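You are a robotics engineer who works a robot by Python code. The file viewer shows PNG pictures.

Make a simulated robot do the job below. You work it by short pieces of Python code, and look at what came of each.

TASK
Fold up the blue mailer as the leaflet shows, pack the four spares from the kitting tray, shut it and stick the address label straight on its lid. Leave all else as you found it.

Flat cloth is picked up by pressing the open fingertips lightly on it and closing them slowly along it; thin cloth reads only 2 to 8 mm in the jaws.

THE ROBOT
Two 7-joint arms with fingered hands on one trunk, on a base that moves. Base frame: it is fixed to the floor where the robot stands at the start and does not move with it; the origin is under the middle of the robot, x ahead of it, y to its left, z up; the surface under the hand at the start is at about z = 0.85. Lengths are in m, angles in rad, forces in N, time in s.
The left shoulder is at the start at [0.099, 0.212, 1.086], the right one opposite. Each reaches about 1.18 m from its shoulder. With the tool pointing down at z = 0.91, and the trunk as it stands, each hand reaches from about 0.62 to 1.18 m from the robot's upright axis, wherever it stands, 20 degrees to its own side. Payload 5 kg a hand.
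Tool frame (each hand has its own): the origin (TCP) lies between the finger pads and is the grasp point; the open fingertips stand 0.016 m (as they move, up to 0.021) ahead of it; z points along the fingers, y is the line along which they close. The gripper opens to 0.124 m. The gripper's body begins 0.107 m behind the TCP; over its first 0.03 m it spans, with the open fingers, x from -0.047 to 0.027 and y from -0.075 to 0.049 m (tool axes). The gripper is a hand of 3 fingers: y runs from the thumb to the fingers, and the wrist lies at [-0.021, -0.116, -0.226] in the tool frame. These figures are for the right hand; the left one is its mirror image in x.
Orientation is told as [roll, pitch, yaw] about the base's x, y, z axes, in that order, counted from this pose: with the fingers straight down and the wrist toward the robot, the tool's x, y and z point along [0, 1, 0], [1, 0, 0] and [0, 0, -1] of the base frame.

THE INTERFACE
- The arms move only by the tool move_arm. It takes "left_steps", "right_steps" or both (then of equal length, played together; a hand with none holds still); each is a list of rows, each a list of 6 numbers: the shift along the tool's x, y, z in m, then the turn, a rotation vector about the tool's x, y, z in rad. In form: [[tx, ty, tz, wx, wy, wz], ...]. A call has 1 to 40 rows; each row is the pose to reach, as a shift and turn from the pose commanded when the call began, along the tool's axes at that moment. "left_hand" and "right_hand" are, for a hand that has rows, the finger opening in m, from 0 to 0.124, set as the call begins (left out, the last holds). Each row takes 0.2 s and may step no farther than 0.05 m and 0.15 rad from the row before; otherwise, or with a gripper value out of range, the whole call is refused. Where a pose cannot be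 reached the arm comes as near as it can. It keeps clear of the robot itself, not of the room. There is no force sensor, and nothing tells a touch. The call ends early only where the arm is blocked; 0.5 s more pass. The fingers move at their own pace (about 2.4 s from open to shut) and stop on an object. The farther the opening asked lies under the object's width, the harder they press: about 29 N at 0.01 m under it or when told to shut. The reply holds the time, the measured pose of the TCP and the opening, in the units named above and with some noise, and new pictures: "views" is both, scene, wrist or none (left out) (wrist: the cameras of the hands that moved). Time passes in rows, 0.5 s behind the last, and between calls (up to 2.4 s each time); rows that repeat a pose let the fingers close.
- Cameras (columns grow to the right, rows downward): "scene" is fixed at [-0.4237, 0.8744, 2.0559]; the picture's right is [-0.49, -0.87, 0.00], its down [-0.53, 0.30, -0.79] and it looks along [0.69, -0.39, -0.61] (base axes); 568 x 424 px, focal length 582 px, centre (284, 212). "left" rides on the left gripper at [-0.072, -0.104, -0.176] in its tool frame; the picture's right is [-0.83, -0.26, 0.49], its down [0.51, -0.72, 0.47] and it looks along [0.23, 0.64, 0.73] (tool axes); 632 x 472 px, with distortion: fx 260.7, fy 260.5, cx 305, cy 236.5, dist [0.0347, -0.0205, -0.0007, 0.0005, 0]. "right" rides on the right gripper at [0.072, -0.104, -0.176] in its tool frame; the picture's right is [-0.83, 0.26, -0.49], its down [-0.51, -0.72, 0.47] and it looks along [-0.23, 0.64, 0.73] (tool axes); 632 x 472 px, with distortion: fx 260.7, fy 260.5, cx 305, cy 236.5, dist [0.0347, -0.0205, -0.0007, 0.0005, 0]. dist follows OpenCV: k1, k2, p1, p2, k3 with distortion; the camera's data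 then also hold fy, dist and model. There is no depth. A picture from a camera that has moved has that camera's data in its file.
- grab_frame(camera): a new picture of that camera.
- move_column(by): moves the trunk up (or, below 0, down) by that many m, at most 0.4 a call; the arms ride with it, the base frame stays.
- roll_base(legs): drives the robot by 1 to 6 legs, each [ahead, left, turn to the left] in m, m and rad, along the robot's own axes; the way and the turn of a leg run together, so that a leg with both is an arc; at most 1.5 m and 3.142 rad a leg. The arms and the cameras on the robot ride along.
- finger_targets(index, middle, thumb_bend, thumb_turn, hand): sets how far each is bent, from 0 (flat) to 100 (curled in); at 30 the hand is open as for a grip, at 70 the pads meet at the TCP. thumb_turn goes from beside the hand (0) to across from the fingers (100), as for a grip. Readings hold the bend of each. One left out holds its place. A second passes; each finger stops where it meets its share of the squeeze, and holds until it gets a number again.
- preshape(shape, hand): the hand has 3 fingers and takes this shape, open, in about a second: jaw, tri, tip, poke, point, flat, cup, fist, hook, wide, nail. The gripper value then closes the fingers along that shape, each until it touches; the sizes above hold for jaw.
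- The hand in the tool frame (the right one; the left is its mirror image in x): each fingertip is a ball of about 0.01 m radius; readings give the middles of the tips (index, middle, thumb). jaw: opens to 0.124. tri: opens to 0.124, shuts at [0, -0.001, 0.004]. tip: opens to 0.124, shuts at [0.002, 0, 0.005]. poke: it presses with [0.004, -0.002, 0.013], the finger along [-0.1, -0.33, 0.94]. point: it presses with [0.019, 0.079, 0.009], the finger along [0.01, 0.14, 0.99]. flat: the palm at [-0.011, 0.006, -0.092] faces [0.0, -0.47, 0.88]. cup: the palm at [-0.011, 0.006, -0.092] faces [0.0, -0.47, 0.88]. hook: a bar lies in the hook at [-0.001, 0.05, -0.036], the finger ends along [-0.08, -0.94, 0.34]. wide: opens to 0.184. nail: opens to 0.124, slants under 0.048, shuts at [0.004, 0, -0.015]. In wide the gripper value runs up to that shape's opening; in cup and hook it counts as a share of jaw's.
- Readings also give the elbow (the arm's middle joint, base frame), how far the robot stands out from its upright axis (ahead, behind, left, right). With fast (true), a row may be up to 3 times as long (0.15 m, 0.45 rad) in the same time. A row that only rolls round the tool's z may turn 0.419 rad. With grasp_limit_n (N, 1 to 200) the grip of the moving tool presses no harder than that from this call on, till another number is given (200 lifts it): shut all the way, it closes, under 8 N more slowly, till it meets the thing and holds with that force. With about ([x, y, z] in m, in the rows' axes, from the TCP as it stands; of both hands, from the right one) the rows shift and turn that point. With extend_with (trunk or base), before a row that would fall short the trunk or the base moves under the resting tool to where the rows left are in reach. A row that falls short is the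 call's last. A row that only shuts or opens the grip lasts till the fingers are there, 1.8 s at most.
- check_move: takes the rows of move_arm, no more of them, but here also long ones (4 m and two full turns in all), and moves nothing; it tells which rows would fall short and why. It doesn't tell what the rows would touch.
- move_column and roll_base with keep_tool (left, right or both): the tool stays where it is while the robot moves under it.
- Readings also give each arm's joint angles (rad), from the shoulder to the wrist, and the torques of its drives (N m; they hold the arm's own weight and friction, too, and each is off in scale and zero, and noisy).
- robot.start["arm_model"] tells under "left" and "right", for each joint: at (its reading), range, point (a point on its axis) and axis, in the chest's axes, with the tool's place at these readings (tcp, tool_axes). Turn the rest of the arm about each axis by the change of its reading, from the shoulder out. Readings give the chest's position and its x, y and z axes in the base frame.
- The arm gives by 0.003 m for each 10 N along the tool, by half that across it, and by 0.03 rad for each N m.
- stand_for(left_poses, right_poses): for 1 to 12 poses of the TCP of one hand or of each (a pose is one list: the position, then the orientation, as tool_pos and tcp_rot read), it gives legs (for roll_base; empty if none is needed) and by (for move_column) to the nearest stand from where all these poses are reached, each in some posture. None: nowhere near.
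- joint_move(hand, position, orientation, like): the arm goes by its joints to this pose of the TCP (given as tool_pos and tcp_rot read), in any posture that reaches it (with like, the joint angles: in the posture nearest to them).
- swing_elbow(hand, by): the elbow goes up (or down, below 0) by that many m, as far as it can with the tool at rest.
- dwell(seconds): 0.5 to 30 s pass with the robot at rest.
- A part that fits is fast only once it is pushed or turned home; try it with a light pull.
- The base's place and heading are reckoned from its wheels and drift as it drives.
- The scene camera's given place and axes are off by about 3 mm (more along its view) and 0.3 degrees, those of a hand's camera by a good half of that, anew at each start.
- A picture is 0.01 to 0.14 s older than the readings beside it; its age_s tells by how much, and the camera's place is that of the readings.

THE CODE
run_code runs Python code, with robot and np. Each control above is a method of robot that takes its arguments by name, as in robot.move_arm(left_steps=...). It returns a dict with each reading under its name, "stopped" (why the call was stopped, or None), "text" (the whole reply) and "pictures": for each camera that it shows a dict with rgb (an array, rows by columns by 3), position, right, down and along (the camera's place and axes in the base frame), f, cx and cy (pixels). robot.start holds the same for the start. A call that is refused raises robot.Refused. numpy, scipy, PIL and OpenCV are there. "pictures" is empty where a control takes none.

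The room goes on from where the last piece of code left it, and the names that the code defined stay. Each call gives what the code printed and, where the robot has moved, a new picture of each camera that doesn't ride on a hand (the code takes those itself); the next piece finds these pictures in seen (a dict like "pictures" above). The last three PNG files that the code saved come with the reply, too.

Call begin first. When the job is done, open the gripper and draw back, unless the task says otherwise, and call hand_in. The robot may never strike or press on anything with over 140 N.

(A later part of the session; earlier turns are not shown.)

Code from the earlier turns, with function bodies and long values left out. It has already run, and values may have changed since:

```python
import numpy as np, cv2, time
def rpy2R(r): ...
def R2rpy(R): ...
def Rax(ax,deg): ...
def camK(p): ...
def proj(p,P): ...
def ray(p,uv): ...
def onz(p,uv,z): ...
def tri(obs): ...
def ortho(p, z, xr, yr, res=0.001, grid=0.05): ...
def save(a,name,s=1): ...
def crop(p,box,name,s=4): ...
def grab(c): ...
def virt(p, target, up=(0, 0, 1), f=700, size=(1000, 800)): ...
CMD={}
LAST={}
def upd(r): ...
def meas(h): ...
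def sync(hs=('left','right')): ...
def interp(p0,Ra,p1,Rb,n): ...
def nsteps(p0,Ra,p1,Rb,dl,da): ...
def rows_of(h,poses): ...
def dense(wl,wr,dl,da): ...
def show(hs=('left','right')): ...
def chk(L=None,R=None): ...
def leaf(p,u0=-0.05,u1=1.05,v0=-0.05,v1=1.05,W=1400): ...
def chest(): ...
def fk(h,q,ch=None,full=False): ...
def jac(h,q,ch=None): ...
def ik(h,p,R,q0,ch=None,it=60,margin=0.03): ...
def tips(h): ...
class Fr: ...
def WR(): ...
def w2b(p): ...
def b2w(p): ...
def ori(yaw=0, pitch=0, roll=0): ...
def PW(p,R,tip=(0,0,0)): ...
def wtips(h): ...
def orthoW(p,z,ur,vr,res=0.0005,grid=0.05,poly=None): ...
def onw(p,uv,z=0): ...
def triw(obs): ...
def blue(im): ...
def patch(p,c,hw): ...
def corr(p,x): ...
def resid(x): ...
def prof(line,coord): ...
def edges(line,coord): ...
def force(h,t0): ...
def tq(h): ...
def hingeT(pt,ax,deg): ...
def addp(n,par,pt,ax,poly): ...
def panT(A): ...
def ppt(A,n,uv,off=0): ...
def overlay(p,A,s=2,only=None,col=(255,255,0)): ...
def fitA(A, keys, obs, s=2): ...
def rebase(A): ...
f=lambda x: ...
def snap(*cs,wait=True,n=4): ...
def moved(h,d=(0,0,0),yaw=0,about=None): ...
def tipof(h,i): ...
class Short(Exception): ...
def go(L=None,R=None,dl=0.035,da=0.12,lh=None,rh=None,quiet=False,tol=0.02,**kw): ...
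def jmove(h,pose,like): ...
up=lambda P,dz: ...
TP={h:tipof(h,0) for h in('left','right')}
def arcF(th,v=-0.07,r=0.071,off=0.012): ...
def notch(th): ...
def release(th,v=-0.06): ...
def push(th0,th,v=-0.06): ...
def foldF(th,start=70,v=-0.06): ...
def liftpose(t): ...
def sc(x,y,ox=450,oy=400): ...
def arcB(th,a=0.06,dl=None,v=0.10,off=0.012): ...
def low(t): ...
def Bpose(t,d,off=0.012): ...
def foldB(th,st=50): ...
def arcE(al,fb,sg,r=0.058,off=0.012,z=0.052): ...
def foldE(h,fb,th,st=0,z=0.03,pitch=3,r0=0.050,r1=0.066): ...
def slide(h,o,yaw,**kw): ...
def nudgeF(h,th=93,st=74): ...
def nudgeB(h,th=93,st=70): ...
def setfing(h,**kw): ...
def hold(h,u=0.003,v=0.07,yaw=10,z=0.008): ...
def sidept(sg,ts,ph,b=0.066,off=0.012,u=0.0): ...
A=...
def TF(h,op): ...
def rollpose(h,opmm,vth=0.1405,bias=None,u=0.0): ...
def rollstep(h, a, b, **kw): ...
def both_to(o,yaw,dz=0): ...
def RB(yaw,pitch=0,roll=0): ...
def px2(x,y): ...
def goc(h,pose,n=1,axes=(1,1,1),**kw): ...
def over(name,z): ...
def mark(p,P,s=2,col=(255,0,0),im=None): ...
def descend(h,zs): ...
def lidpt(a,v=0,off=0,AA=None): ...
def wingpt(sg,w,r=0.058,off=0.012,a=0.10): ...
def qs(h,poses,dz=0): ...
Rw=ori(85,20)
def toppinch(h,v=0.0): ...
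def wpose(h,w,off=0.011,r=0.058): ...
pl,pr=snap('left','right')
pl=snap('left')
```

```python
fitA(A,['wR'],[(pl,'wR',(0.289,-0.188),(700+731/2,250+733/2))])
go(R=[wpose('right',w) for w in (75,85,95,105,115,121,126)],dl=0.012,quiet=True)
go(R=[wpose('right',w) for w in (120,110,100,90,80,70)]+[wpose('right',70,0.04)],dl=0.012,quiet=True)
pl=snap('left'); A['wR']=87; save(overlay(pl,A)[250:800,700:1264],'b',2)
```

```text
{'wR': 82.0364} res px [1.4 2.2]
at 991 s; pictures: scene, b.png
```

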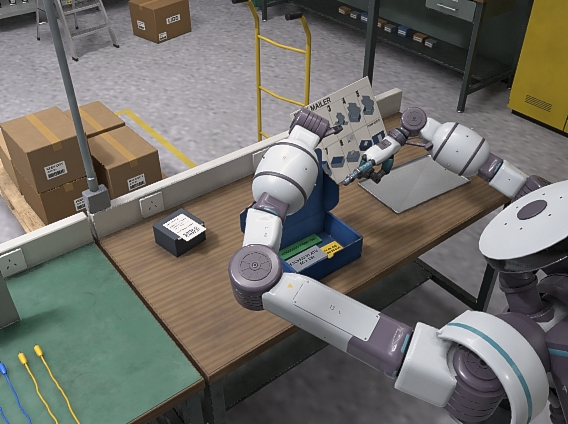

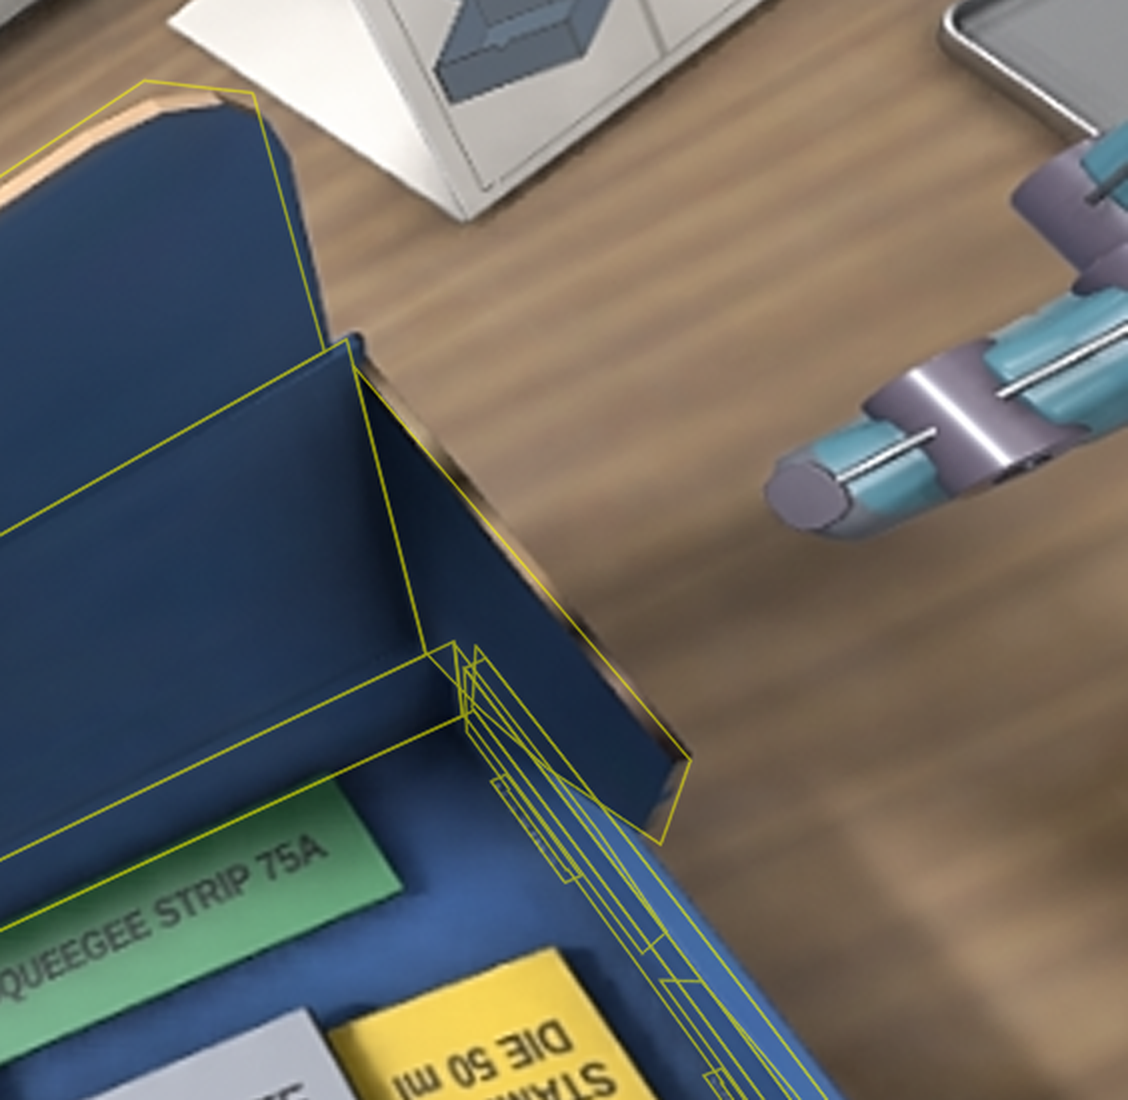

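```python
A['wR']=88
go(R=PW((-0.02,-0.26,0.24),ori(60,15),TP['right']),quiet=True)
upd(robot.preshape(shape='jaw',hand='right'))
Rt=ori(0,-5.5)
go(L=(CMD['left'][0]-Rt[:,2]*0.006,Rt),quiet=True)
go(L=[CMD['left']]*4,lh=0.05,quiet=True)
go(L=[PW(lidpt(0.272,0.0),Rt),PW((0.03,0.12,0.355),ori(-15,-5)),PW((-0.05,0.30,0.24),ori(-45,0))],dl=0.025)
upd(robot.preshape(shape='jaw',hand='left')); upd(robot.preshape(shape='poke',hand='left')); setfing('left',index=3); upd(robot.dwell(seconds=1.0)); setfing('left',index=3)
go(L=PW((0.0,0.25,0.19),ori(-70,20),TP['left']))
print(LAST['left_bend'],LAST['left_fingertips'])
go(R=[PW((-0.04,-0.22,0.32),ori(25,0)),PW((0.02,-0.06,0.355),ori(5,-5)),PW(lidpt(0.272,0.0),Rt)],rh=0.05)
goc('right',PW(lidpt(0.25,0.0),Rt))
pl,pr,ps=snap('left','right','scene')
save(overlay(pl,A),'a');save(overlay(pr,A),'b')
```

```text
left pos [0.5958 0.4381 1.0882] err [ 1.3 -1.6 -1.8] rot err [ 0.1 -0.1 -0. ] open 0.0493 q [2.14, 1.189, -1.08, 1.773, 1.766, -1.381, -0.176]
left [3.0, 93.0, 100.0, 97.0] [[-0.0148, 0.1131, -0.0232], [0.0125, -0.004, -0.0566], [-0.0122, -0.0034, -0.0469]]
left [3.0, 93.0, 100.0, 97.0] [[-0.0154, 0.1156, -0.0255], [0.0125, -0.004, -0.0566], [-0.0122, -0.0034, -0.0469]]
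left pos [0.6209 0.4924 0.9753] err [ 1.6  0.3 -1. ] rot err [-0.  -0.3  0.1] open 0.1045 q [1.773, 1.222, -0.956, 1.515, 2.262, -1.23, -1.049]
[3.0, 93.0, 100.0, 97.0] [[-0.0154, 0.1156, -0.0255], [0.0125, -0.004, -0.0566], [-0.0122, -0.0034, -0.0469]]
right pos [0.7951 0.1604 1.1999] err [ 3.  -1.3 -2.6] rot err [ 0.1 -0.1 -0.1] open 0.0498 q [2.416, 0.237, -1.243, 1.199, 1.196, -1.689, 0.897]
right at [0.7897 0.1614 1.1798] off [-0.3 -0.1 -0.9] q [2.388, 0.253, -1.243, 1.248, 1.182, -1.686, 0.925]
at 1021 s; pictures: scene, a.png, b.png
```

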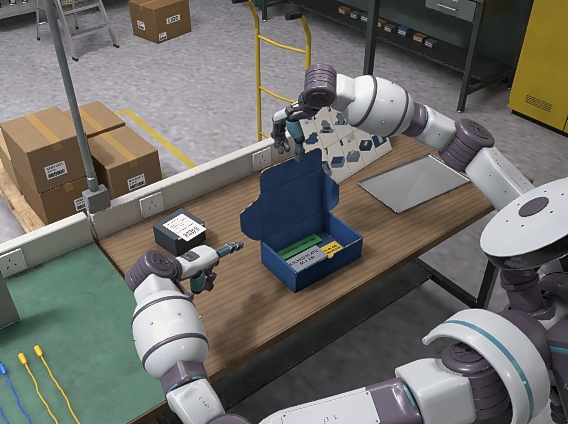

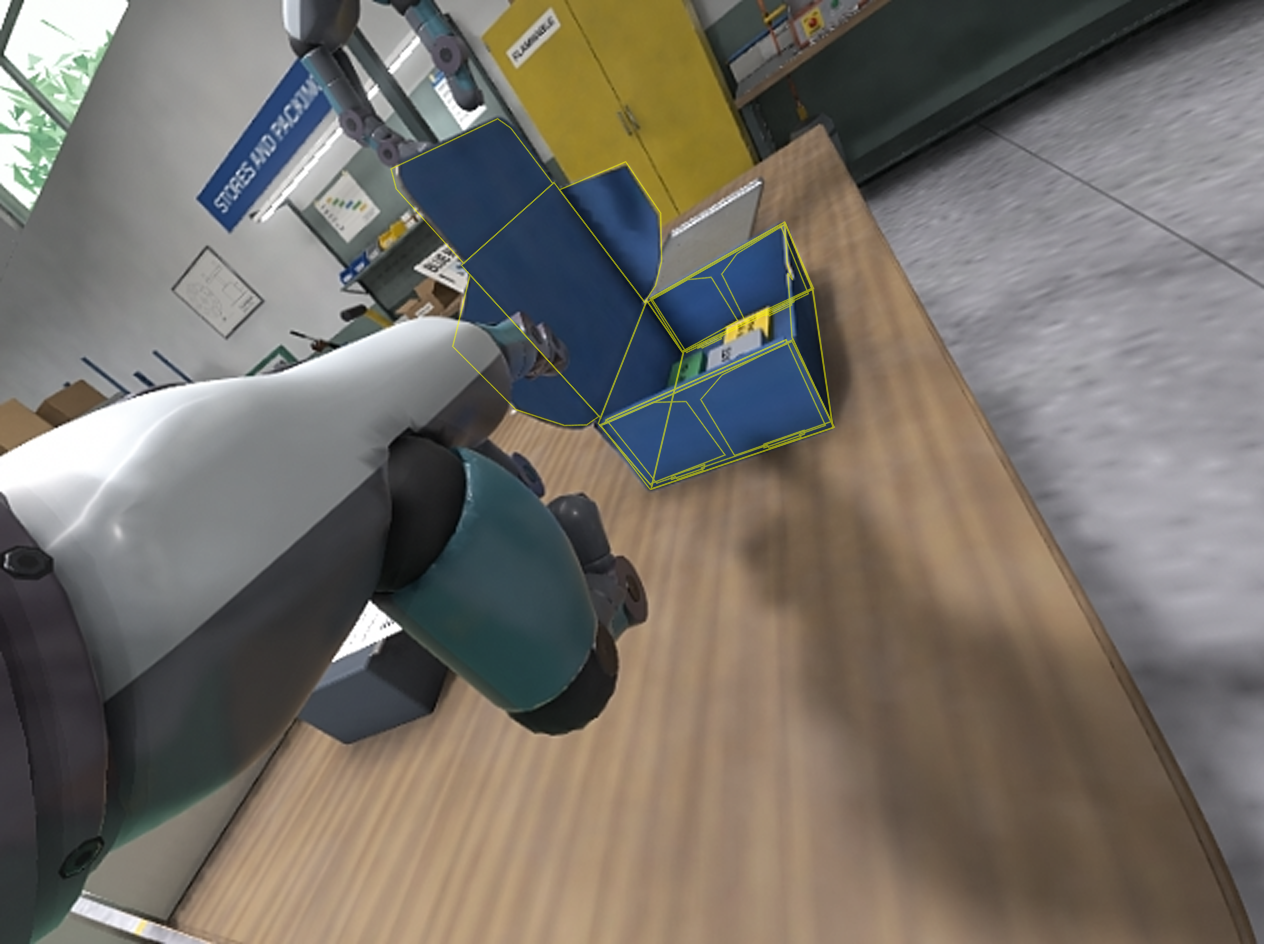

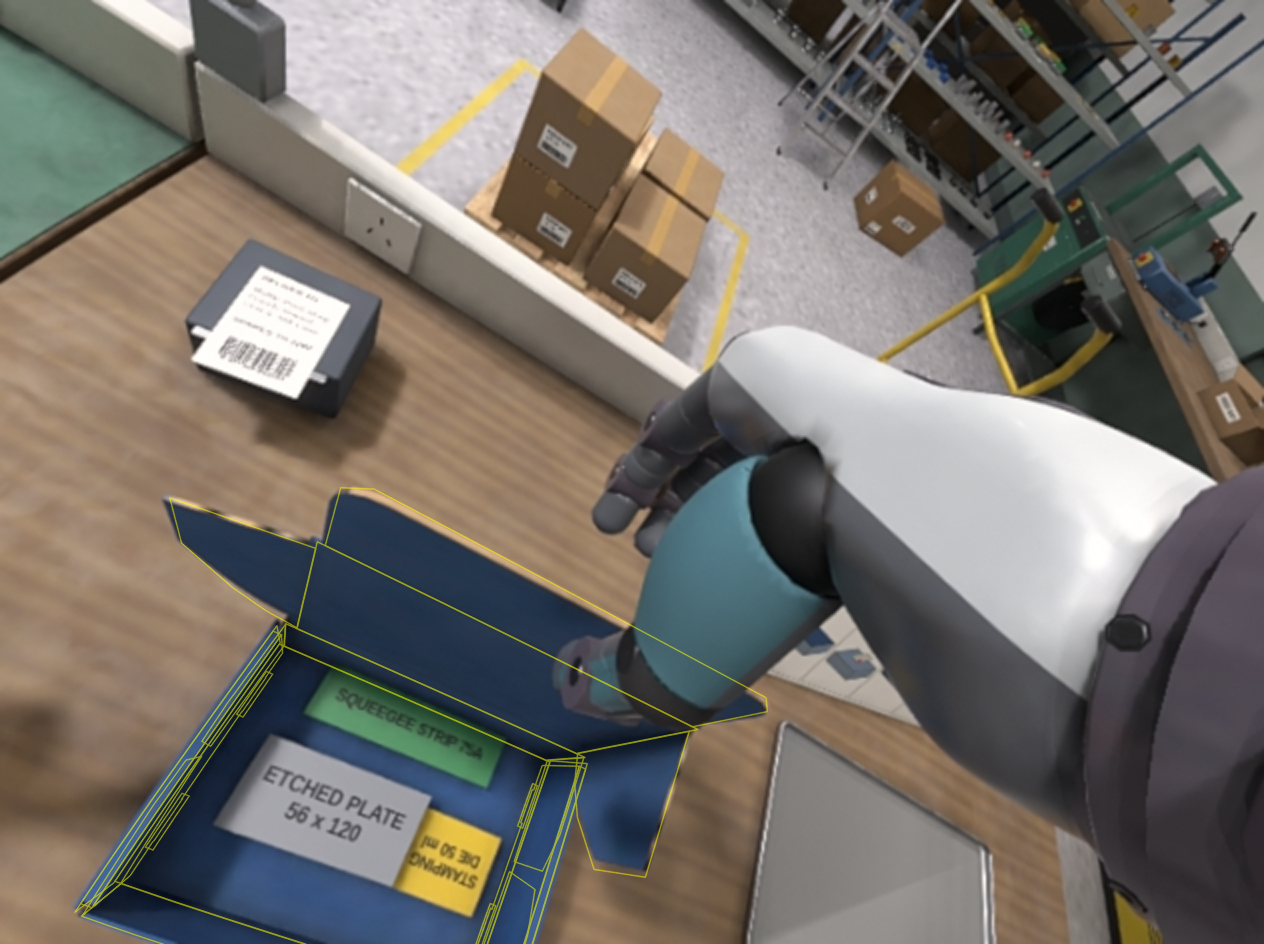

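```python
Pdisp=pr
TP['left']=np.array(LAST['left_fingertips'][0])
toppinch('right')
Rwl=ori(-85,20)
go(L=[PW((0.06,0.245,0.185),Rwl,TP['left']),PW((0.135,0.235,0.182),Rwl,TP['left']),wpose('left',0,0.03)],dl=0.025)
go(L=[wpose('left',w) for w in list(range(0,111,10))+[117,122]],dl=0.012)
print(wtips('left')[0],wingpt(1,122,off=0.011))
pr=snap('right'); A['wL']=122; save(overlay(pr,A)[250:800,0:564],'a',2)
go(L=[wpose('left',w) for w in (110,100,90,80,70)]+[wpose('left',70,0.04)],dl=0.012,quiet=True)
pr=snap('right'); A['wL']=85; save(overlay(pr,A)[250:800,0:564],'b',2)
```

```text
right at [0.7809 0.1588 1.0869] off [ 0.3 -1.5  0.8] q [2.258, 0.311, -1.26, 1.405, 1.107, -1.642, 1.014]
right pos [0.7796 0.1582 1.0844] err [ 2.4 -2.6  4.9] rot err [ 0.2 -0.4 -0.3] open 0.0 q [2.253, 0.314, -1.258, 1.412, 1.1, -1.641, 1.019]
F [  0.0008   2.6883 -10.9018] 0.0 [[ 0.1045  0.0082  0.2293]
 [ 0.106  -0.0179  0.2307]
 [ 0.0874 -0.0017  0.2327]]
left pos [0.7771 0.437  0.9638] err [-0.8  0.1 -1.1] rot err [0. 0. 0.] open 0.1045 q [1.962, 0.719, -1.016, 0.855, 2.154, -1.569, -1.33]
left pos [0.7029 0.3474 0.971 ] err [-0.7 -0.4 -2.4] rot err [-0.2 -0.4 -0.3] open 0.1041 q [1.854, 0.881, -0.997, 1.356, 2.178, -1.353, -1.093]
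[0.0408 0.0953 0.1838] [0.0404 0.0946 0.1869]
at 1038 s; pictures: scene, a.png, b.png
```

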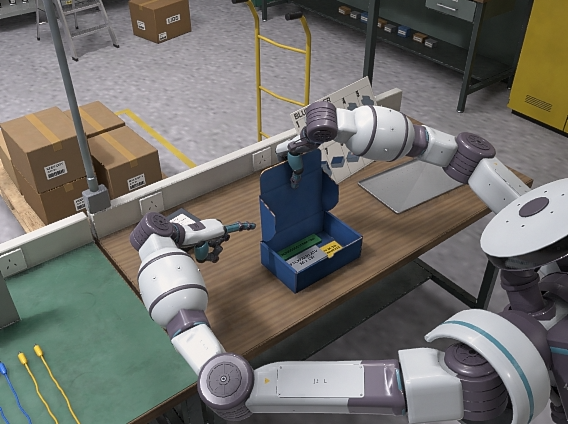

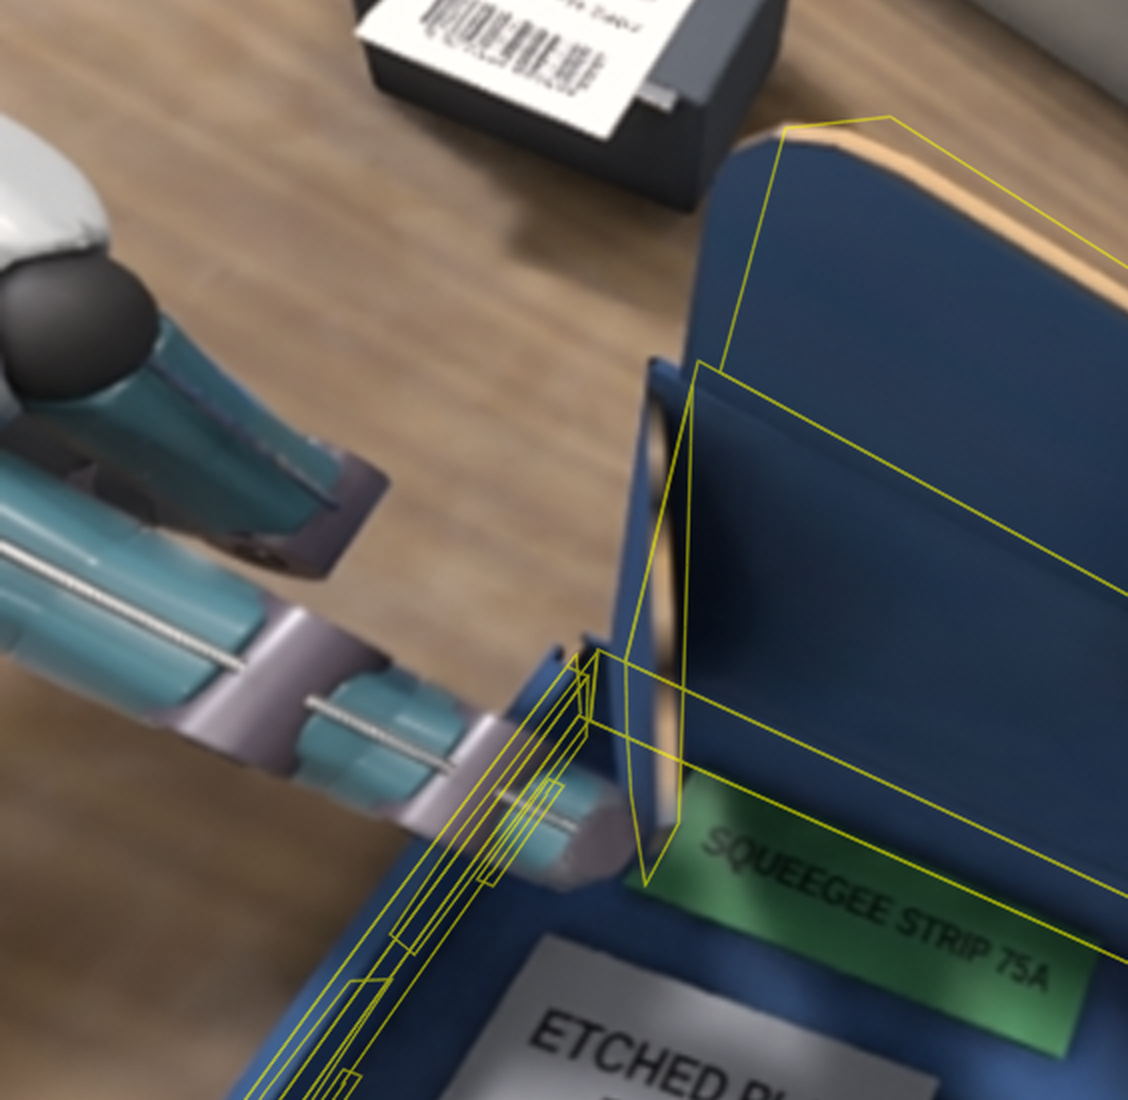

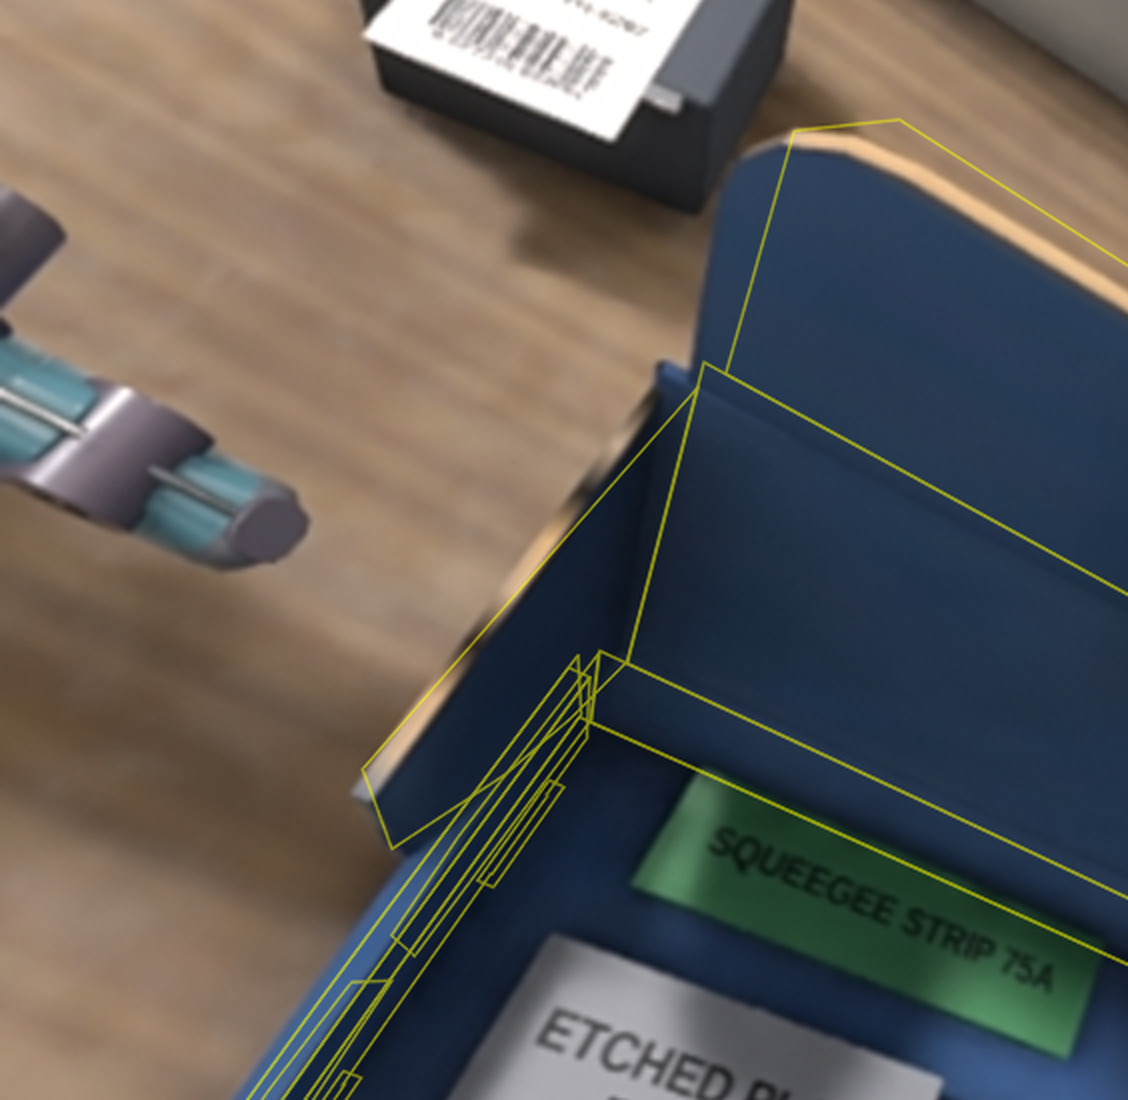

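```python
B_=fitA(A,['dv','lid','wL'],[(pr,'wL',(0.289,0.188),(362/2,250+792/2)),(pr,'wL',(0.313,0.116),(658/2,250+393/2))])
pl=snap('left'); save(overlay(pl,B_),'a'); save(overlay(pr,B_),'b')
```

```text
{'dv': 0.0045, 'lid': -1.3621, 'wL': 90.2214} res px [-0.5  1.1  0.8 -1.5]
at 1039 s; pictures: scene, a.png, b.png
```

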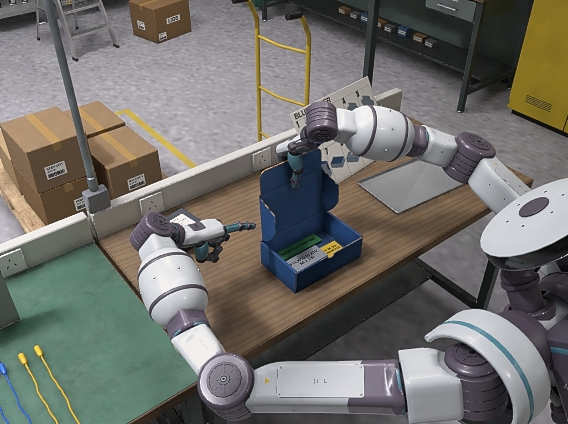

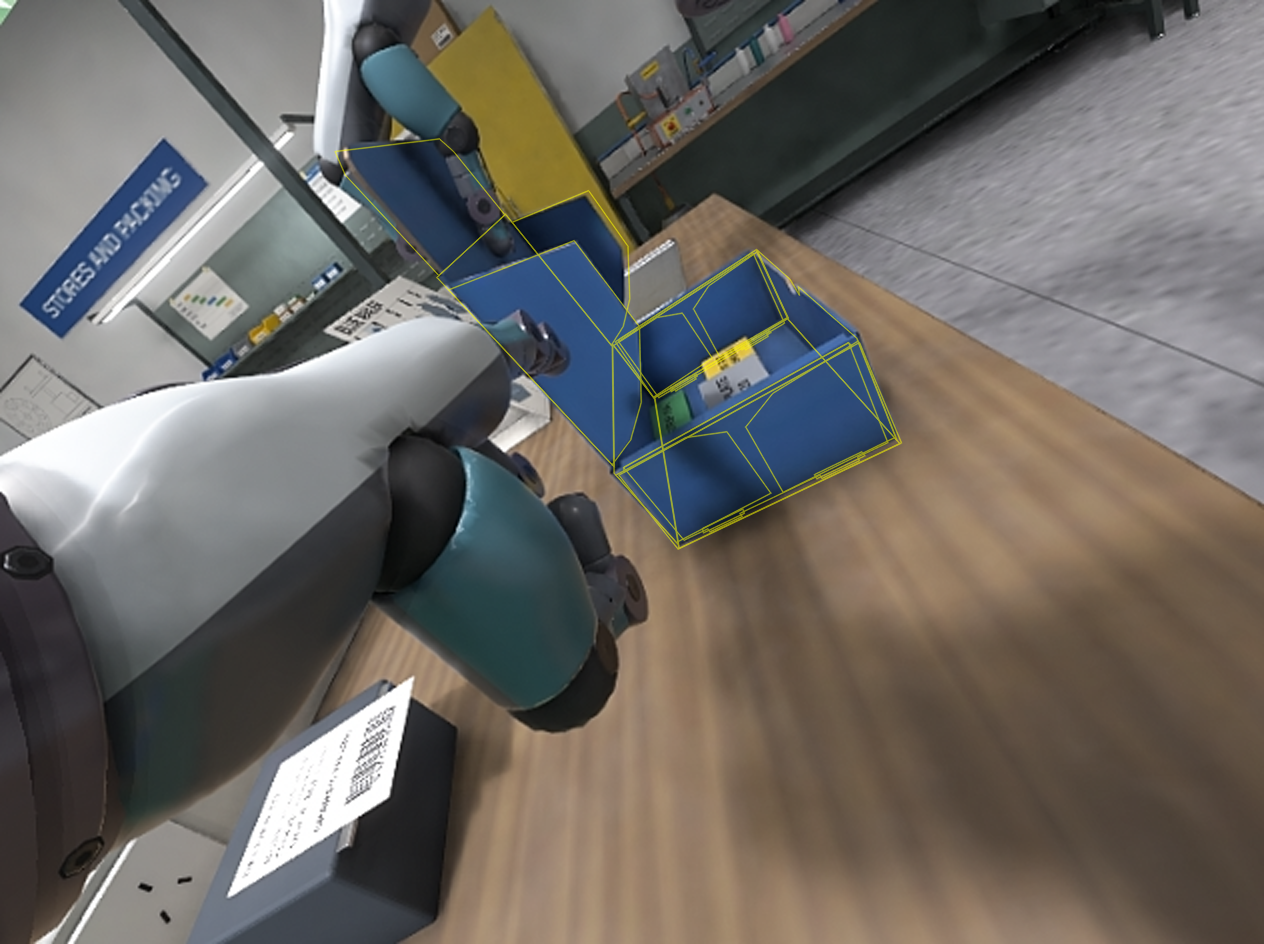

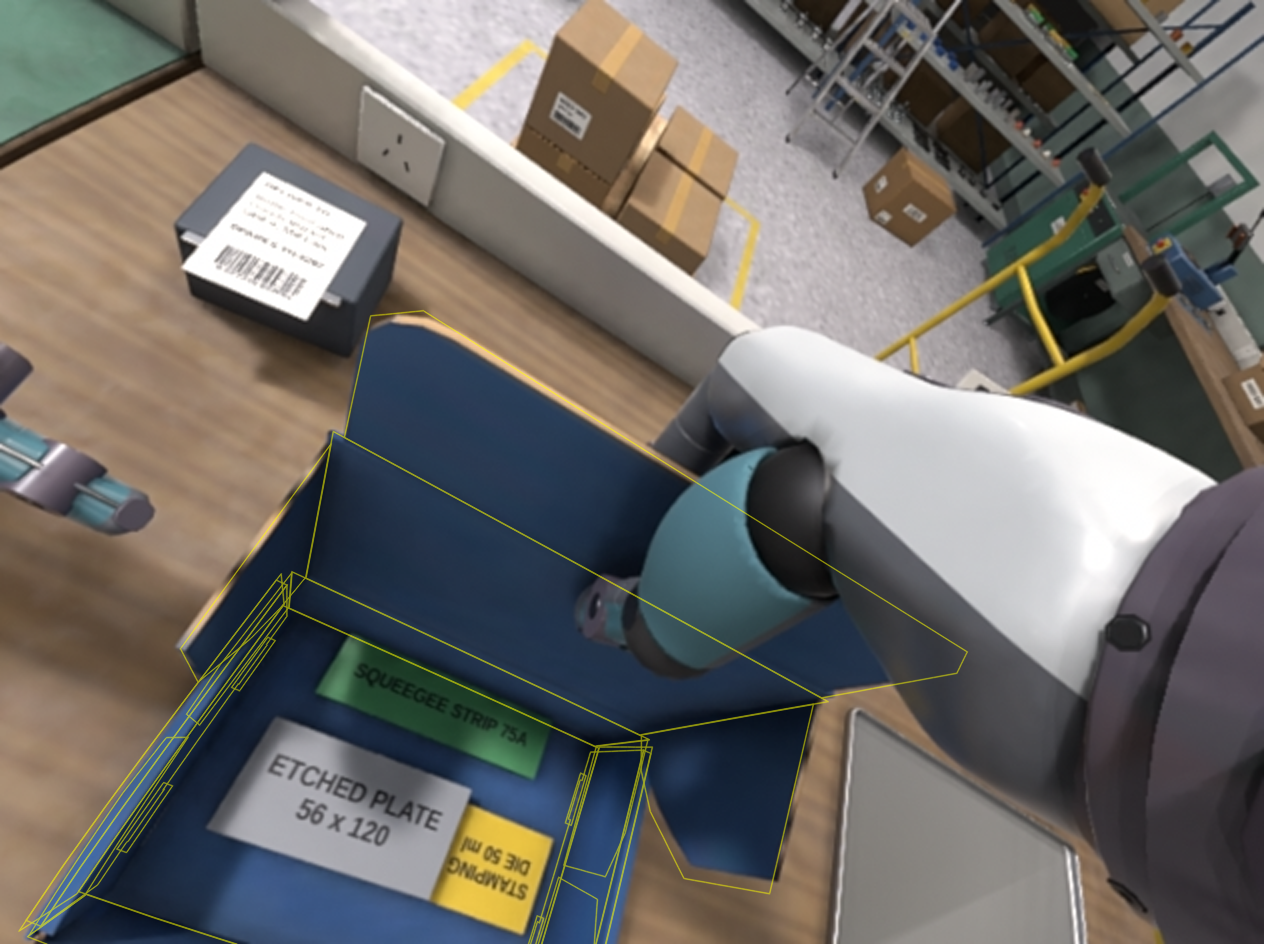

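```python
A['wL']=89
def tuckpose(t,s=0.05,lag=None,v=0.0):
    B=dict(A); B['lid']=A['lid']-9*np.sin(np.radians(min(t,90))); B['tuck']=t
    lag=(0 if t<50 else (t-50)/58*12) if lag is None else lag
    pitch=(B['B']+B['lid']-90)+t-lag
    return PW(ppt(B,'tuck',(0.3215+s,v)),ori(0,pitch),(0,0,0.0045)),B
ts=[0,15,30,45,60,75,90,100,108]
qs('right',[tuckpose(t)[0] for t in ts])
c,C=chest(); q=np.array(LAST['right_joint angles'])
for t in ts:
    q,e=ik('right',*tuckpose(t)[0],q); p,R,pts,axs=fk('right',q,None,True); print(t,'elbow',b2w(pts[3]).round(3),'wrist',b2w(pts[5]).round(3))
chk(R=[tuckpose(t)[0] for t in ts])
```

```text
right [ 2.35  0.28 -1.26  1.31  1.17 -1.66  0.96] 0.0001
right [ 2.33  0.35 -1.3   1.52  1.01 -1.58  1.09] 0.0002
right [ 2.32  0.41 -1.35  1.7   0.79 -1.52  1.22] 0.0
right [ 2.29  0.46 -1.41  1.85  0.53 -1.49  1.35] 0.0
right [ 2.25  0.48 -1.48  1.95  0.27 -1.49  1.46] 0.0002
right [ 2.21  0.49 -1.56  2.    0.   -1.51  1.56] 0.0002
right [ 2.16  0.49 -1.65  2.01 -0.29 -1.55  1.65] 0.0002
right [ 2.13  0.48 -1.71  1.99 -0.48 -1.57  1.71] 0.0001
right [ 2.11  0.47 -1.76  1.96 -0.63 -1.6   1.76] 0.0001
0 elbow [-0.212 -0.364  0.363] wrist [ 0.014 -0.021  0.531]
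15 elbow [-0.22  -0.399  0.356] wrist [-0.041 -0.021  0.504]
30 elbow [-0.227 -0.427  0.347] wrist [-0.09  -0.021  0.463]
45 elbow [-0.232 -0.446  0.333] wrist [-0.131 -0.021  0.41 ]
60 elbow [-0.234 -0.456  0.316] wrist [-0.158 -0.021  0.355]
75 elbow [-0.235 -0.46   0.296] wrist [-0.174 -0.021  0.296]
90 elbow [-0.234 -0.459  0.272] wrist [-0.18  -0.021  0.232]
100 elbow [-0.232 -0.456  0.256] wrist [-0.176 -0.021  0.188]
108 elbow [-0.231 -0.451  0.243] wrist [-0.169 -0.021  0.154]
every row is in reach
right fingertips at the last pose, as now bent (base frame): [[0.758, 0.164, 1.087], [0.76, 0.142, 1.089], [0.755, 0.156, 1.071]]
at 1039 s; pictures: scene
```

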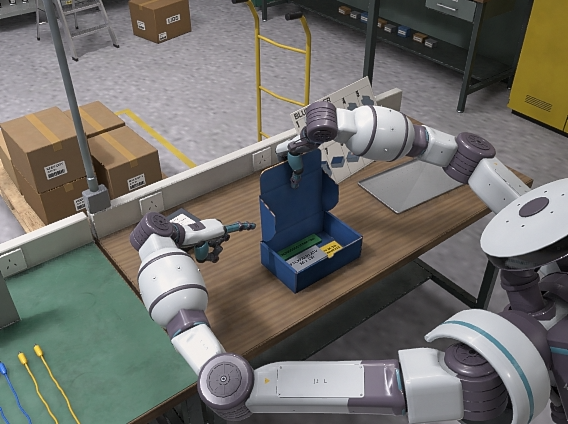

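```python
Rt=ori(0,-5.5)
go(R=(CMD['right'][0]-Rt[:,2]*0.006,Rt),quiet=True)
go(R=[CMD['right']]*3,rh=0.03,quiet=True)
goc('right',tuckpose(0)[0],dl=0.015)
bias=CMD['right'][0]-tuckpose(0)[0][0]; print(bias)
go(R=[CMD['right']]*5,rh=0.0,grasp_limit_n=25,quiet=True)
def tp_(t): 
    (p,R),B=tuckpose(t); return (p+bias*[1,1,0.3],R)
t0=tq('right')
go(R=[tp_(t) for t in range(5,46,5)],da=0.06)
print(LAST['right_opening'],wtips('right'))
pl,pr=snap('left','right'); B_=tuckpose(45)[1]
save(overlay(pl,B_),'a'); save(overlay(pr,B_),'b')
```

```text
right at [0.7868 0.1641 1.1448] off [ 0.4  3.1 -0. ] q [2.339, 0.274, -1.25, 1.311, 1.155, -1.67, 0.962]
[-0.0019  0.0015  0.0024]
right pos [0.7653 0.1595 1.1425] err [-1.8 -1.   8.2] rot err [ 0.2 -0.3  0.4] open 0.0014 q [2.26, 0.45, -1.358, 1.854, 0.518, -1.511, 1.318]
0.0014 [[ 0.0954  0.0097  0.2932]
 [ 0.0961 -0.0159  0.293 ]
 [ 0.079   0.001   0.2855]]
at 1052 s; pictures: scene, a.png, b.png
```

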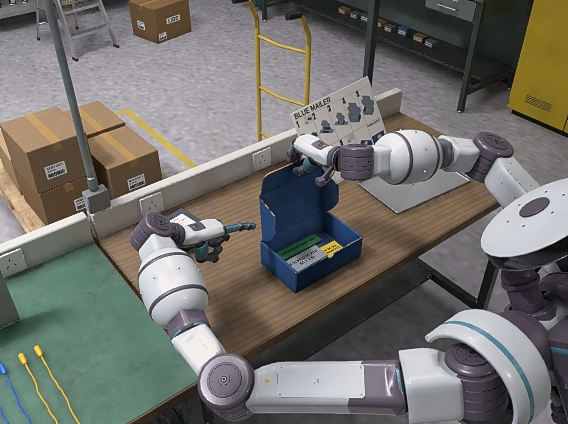

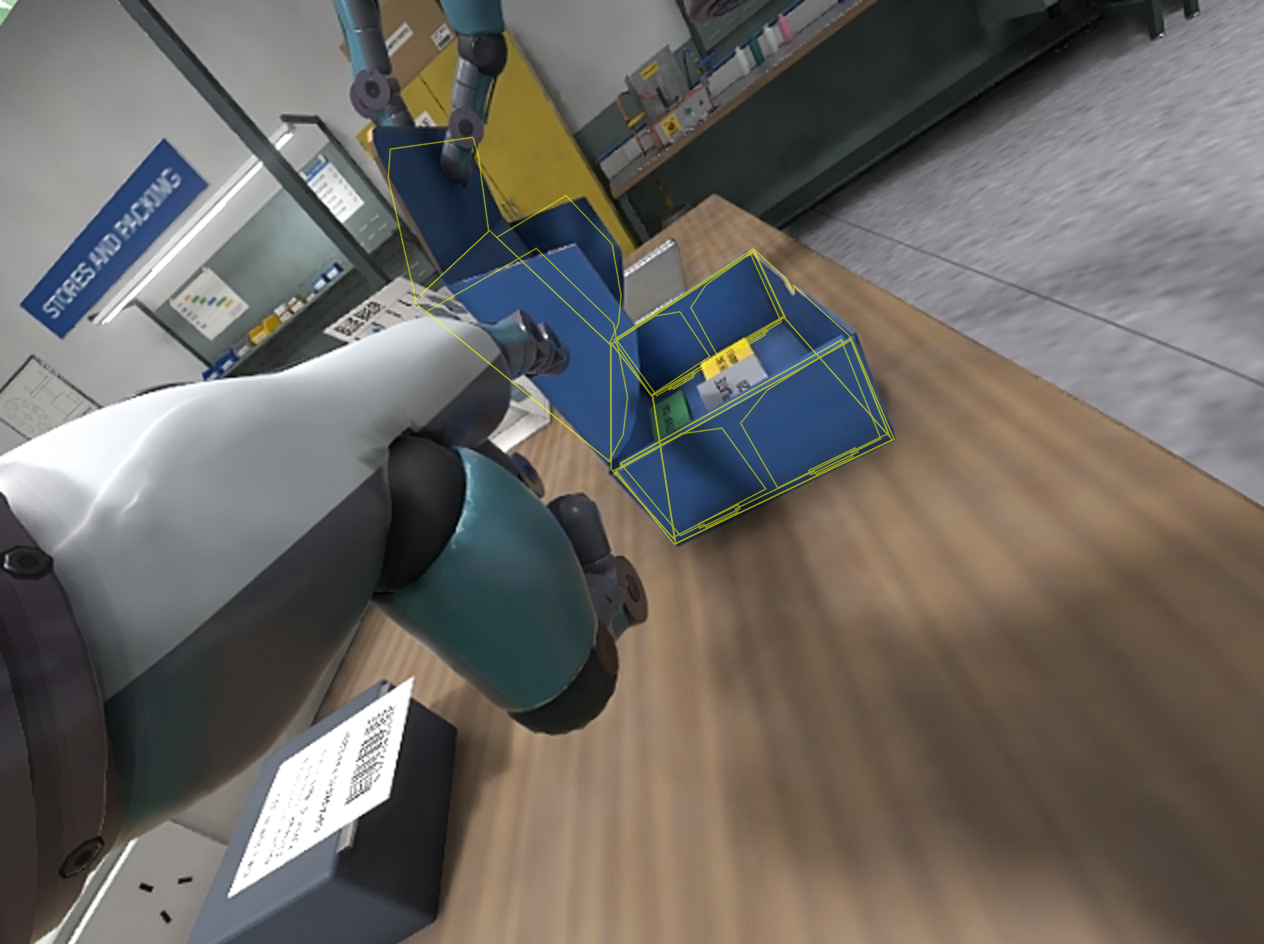

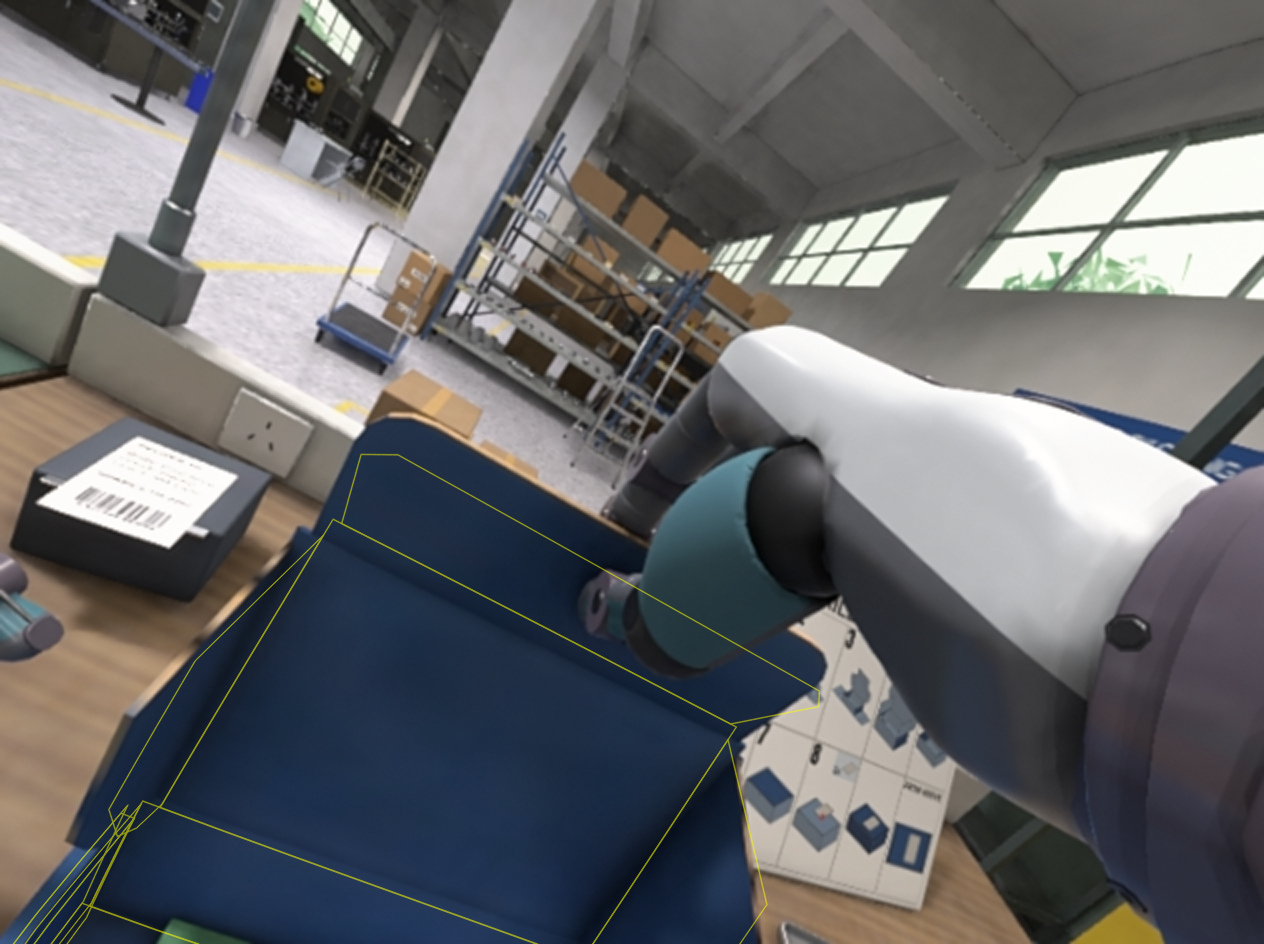

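```python
print(force('right',t0))
B_=dict(A); B_.update(tuck=22,lid=-2.5,dv=0.003)
B_=fitA(B_,['lid','tuck'],[(pl,'wL',(0.289,0.188),(574,244)),(pl,'wR',(0.289,-0.188),(585,197)),(pl,'tuck',(0.392,0.110),(374,128)),(pr,'tuck',(0.392,0.107),(378,420)),(pr,'tuck',(0.392,-0.107),(823,655))])
save(overlay(pl,B_)[50:500,250:750],'a',2); save(overlay(pr,B_),'b')
```

```text
[  6.61    -0.64   -19.9402]
{'lid': -1.7806, 'tuck': 18.474} res px [-2.9 -1.5  0.  -3.3 -6.4  3.3  4.3 -2.8  7.1  9.4]
at 1052 s; pictures: a.png, b.png
```

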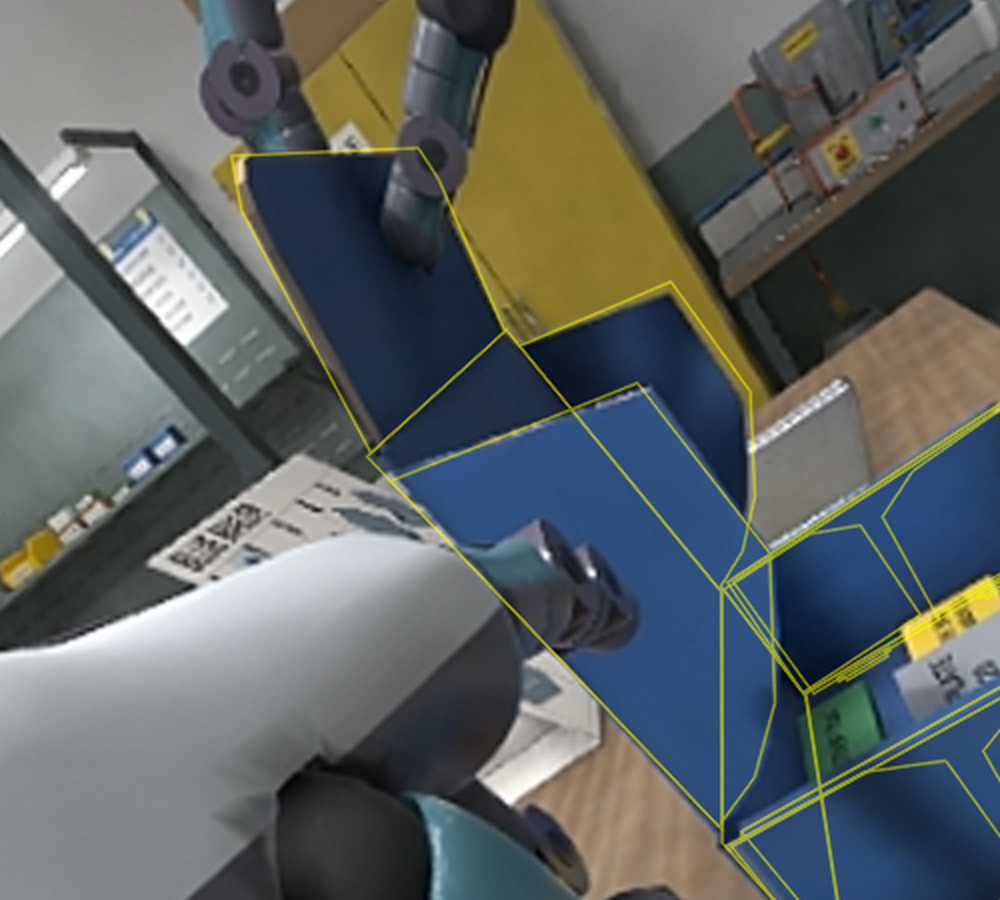

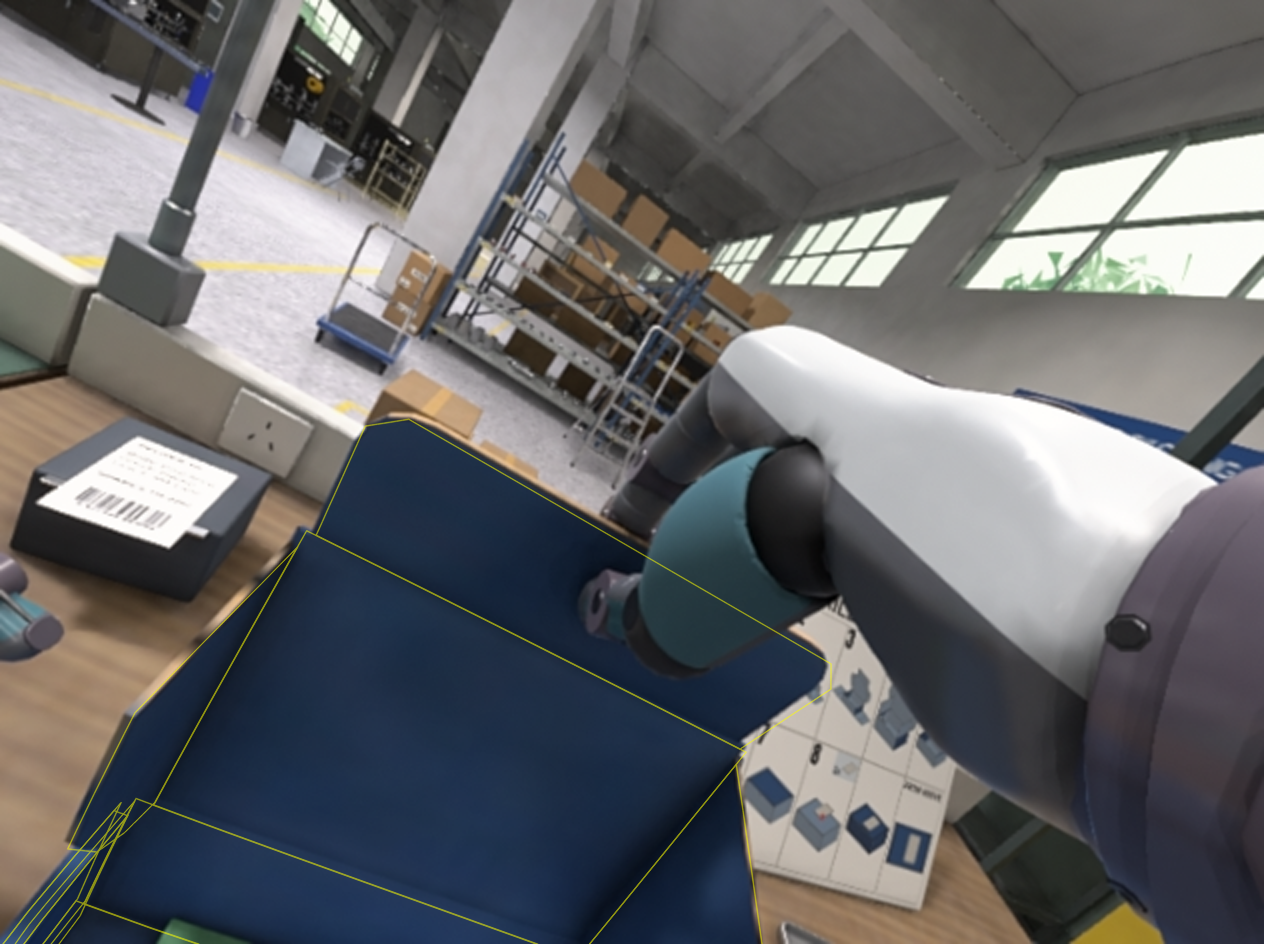

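```python
def tp_(t,lag):
    (p,R),B=tuckpose(t,lag=lag); return (p+bias*[1,1,0.3],R)
for t,lag in [(52,4),(59,7),(66,9)]:
    go(R=tp_(t,lag),da=0.04,dl=0.004); print(t,force('right',t0),LAST['right_opening'])
pl,pr=snap('left','right'); B_=tuckpose(60)[1]; B_['dv']=0.003
save(overlay(pl,B_),'a'); save(overlay(pr,B_),'b')
```

```text
right pos [0.7626 0.1606 1.139 ] err [-1.9  0.5  8.4] rot err [ 0.2 -0.5  0.2] open 0.0025 q [2.279, 0.461, -1.405, 1.88, 0.48, -1.499, 1.37]
52 [  8.9425   0.2449 -24.7617] 0.0025
right pos [0.7591 0.1586 1.1371] err [-2.8 -1.2 10.8] rot err [ 0.5 -0.6 -0. ] open 0.0025 q [2.26, 0.471, -1.431, 1.915, 0.396, -1.499, 1.414]
59 [  6.0281  -0.1749 -25.9494] 0.0025
right pos [0.758  0.1596 1.1299] err [-1.3  0.1  8.5] rot err [ 0.2 -0.6  0.1] open 0.0021 q [2.241, 0.478, -1.461, 1.953, 0.284, -1.508, 1.452]
66 [  4.6721  -1.3667 -19.5998] 0.0021
at 1055 s; pictures: scene, a.png, b.png
```

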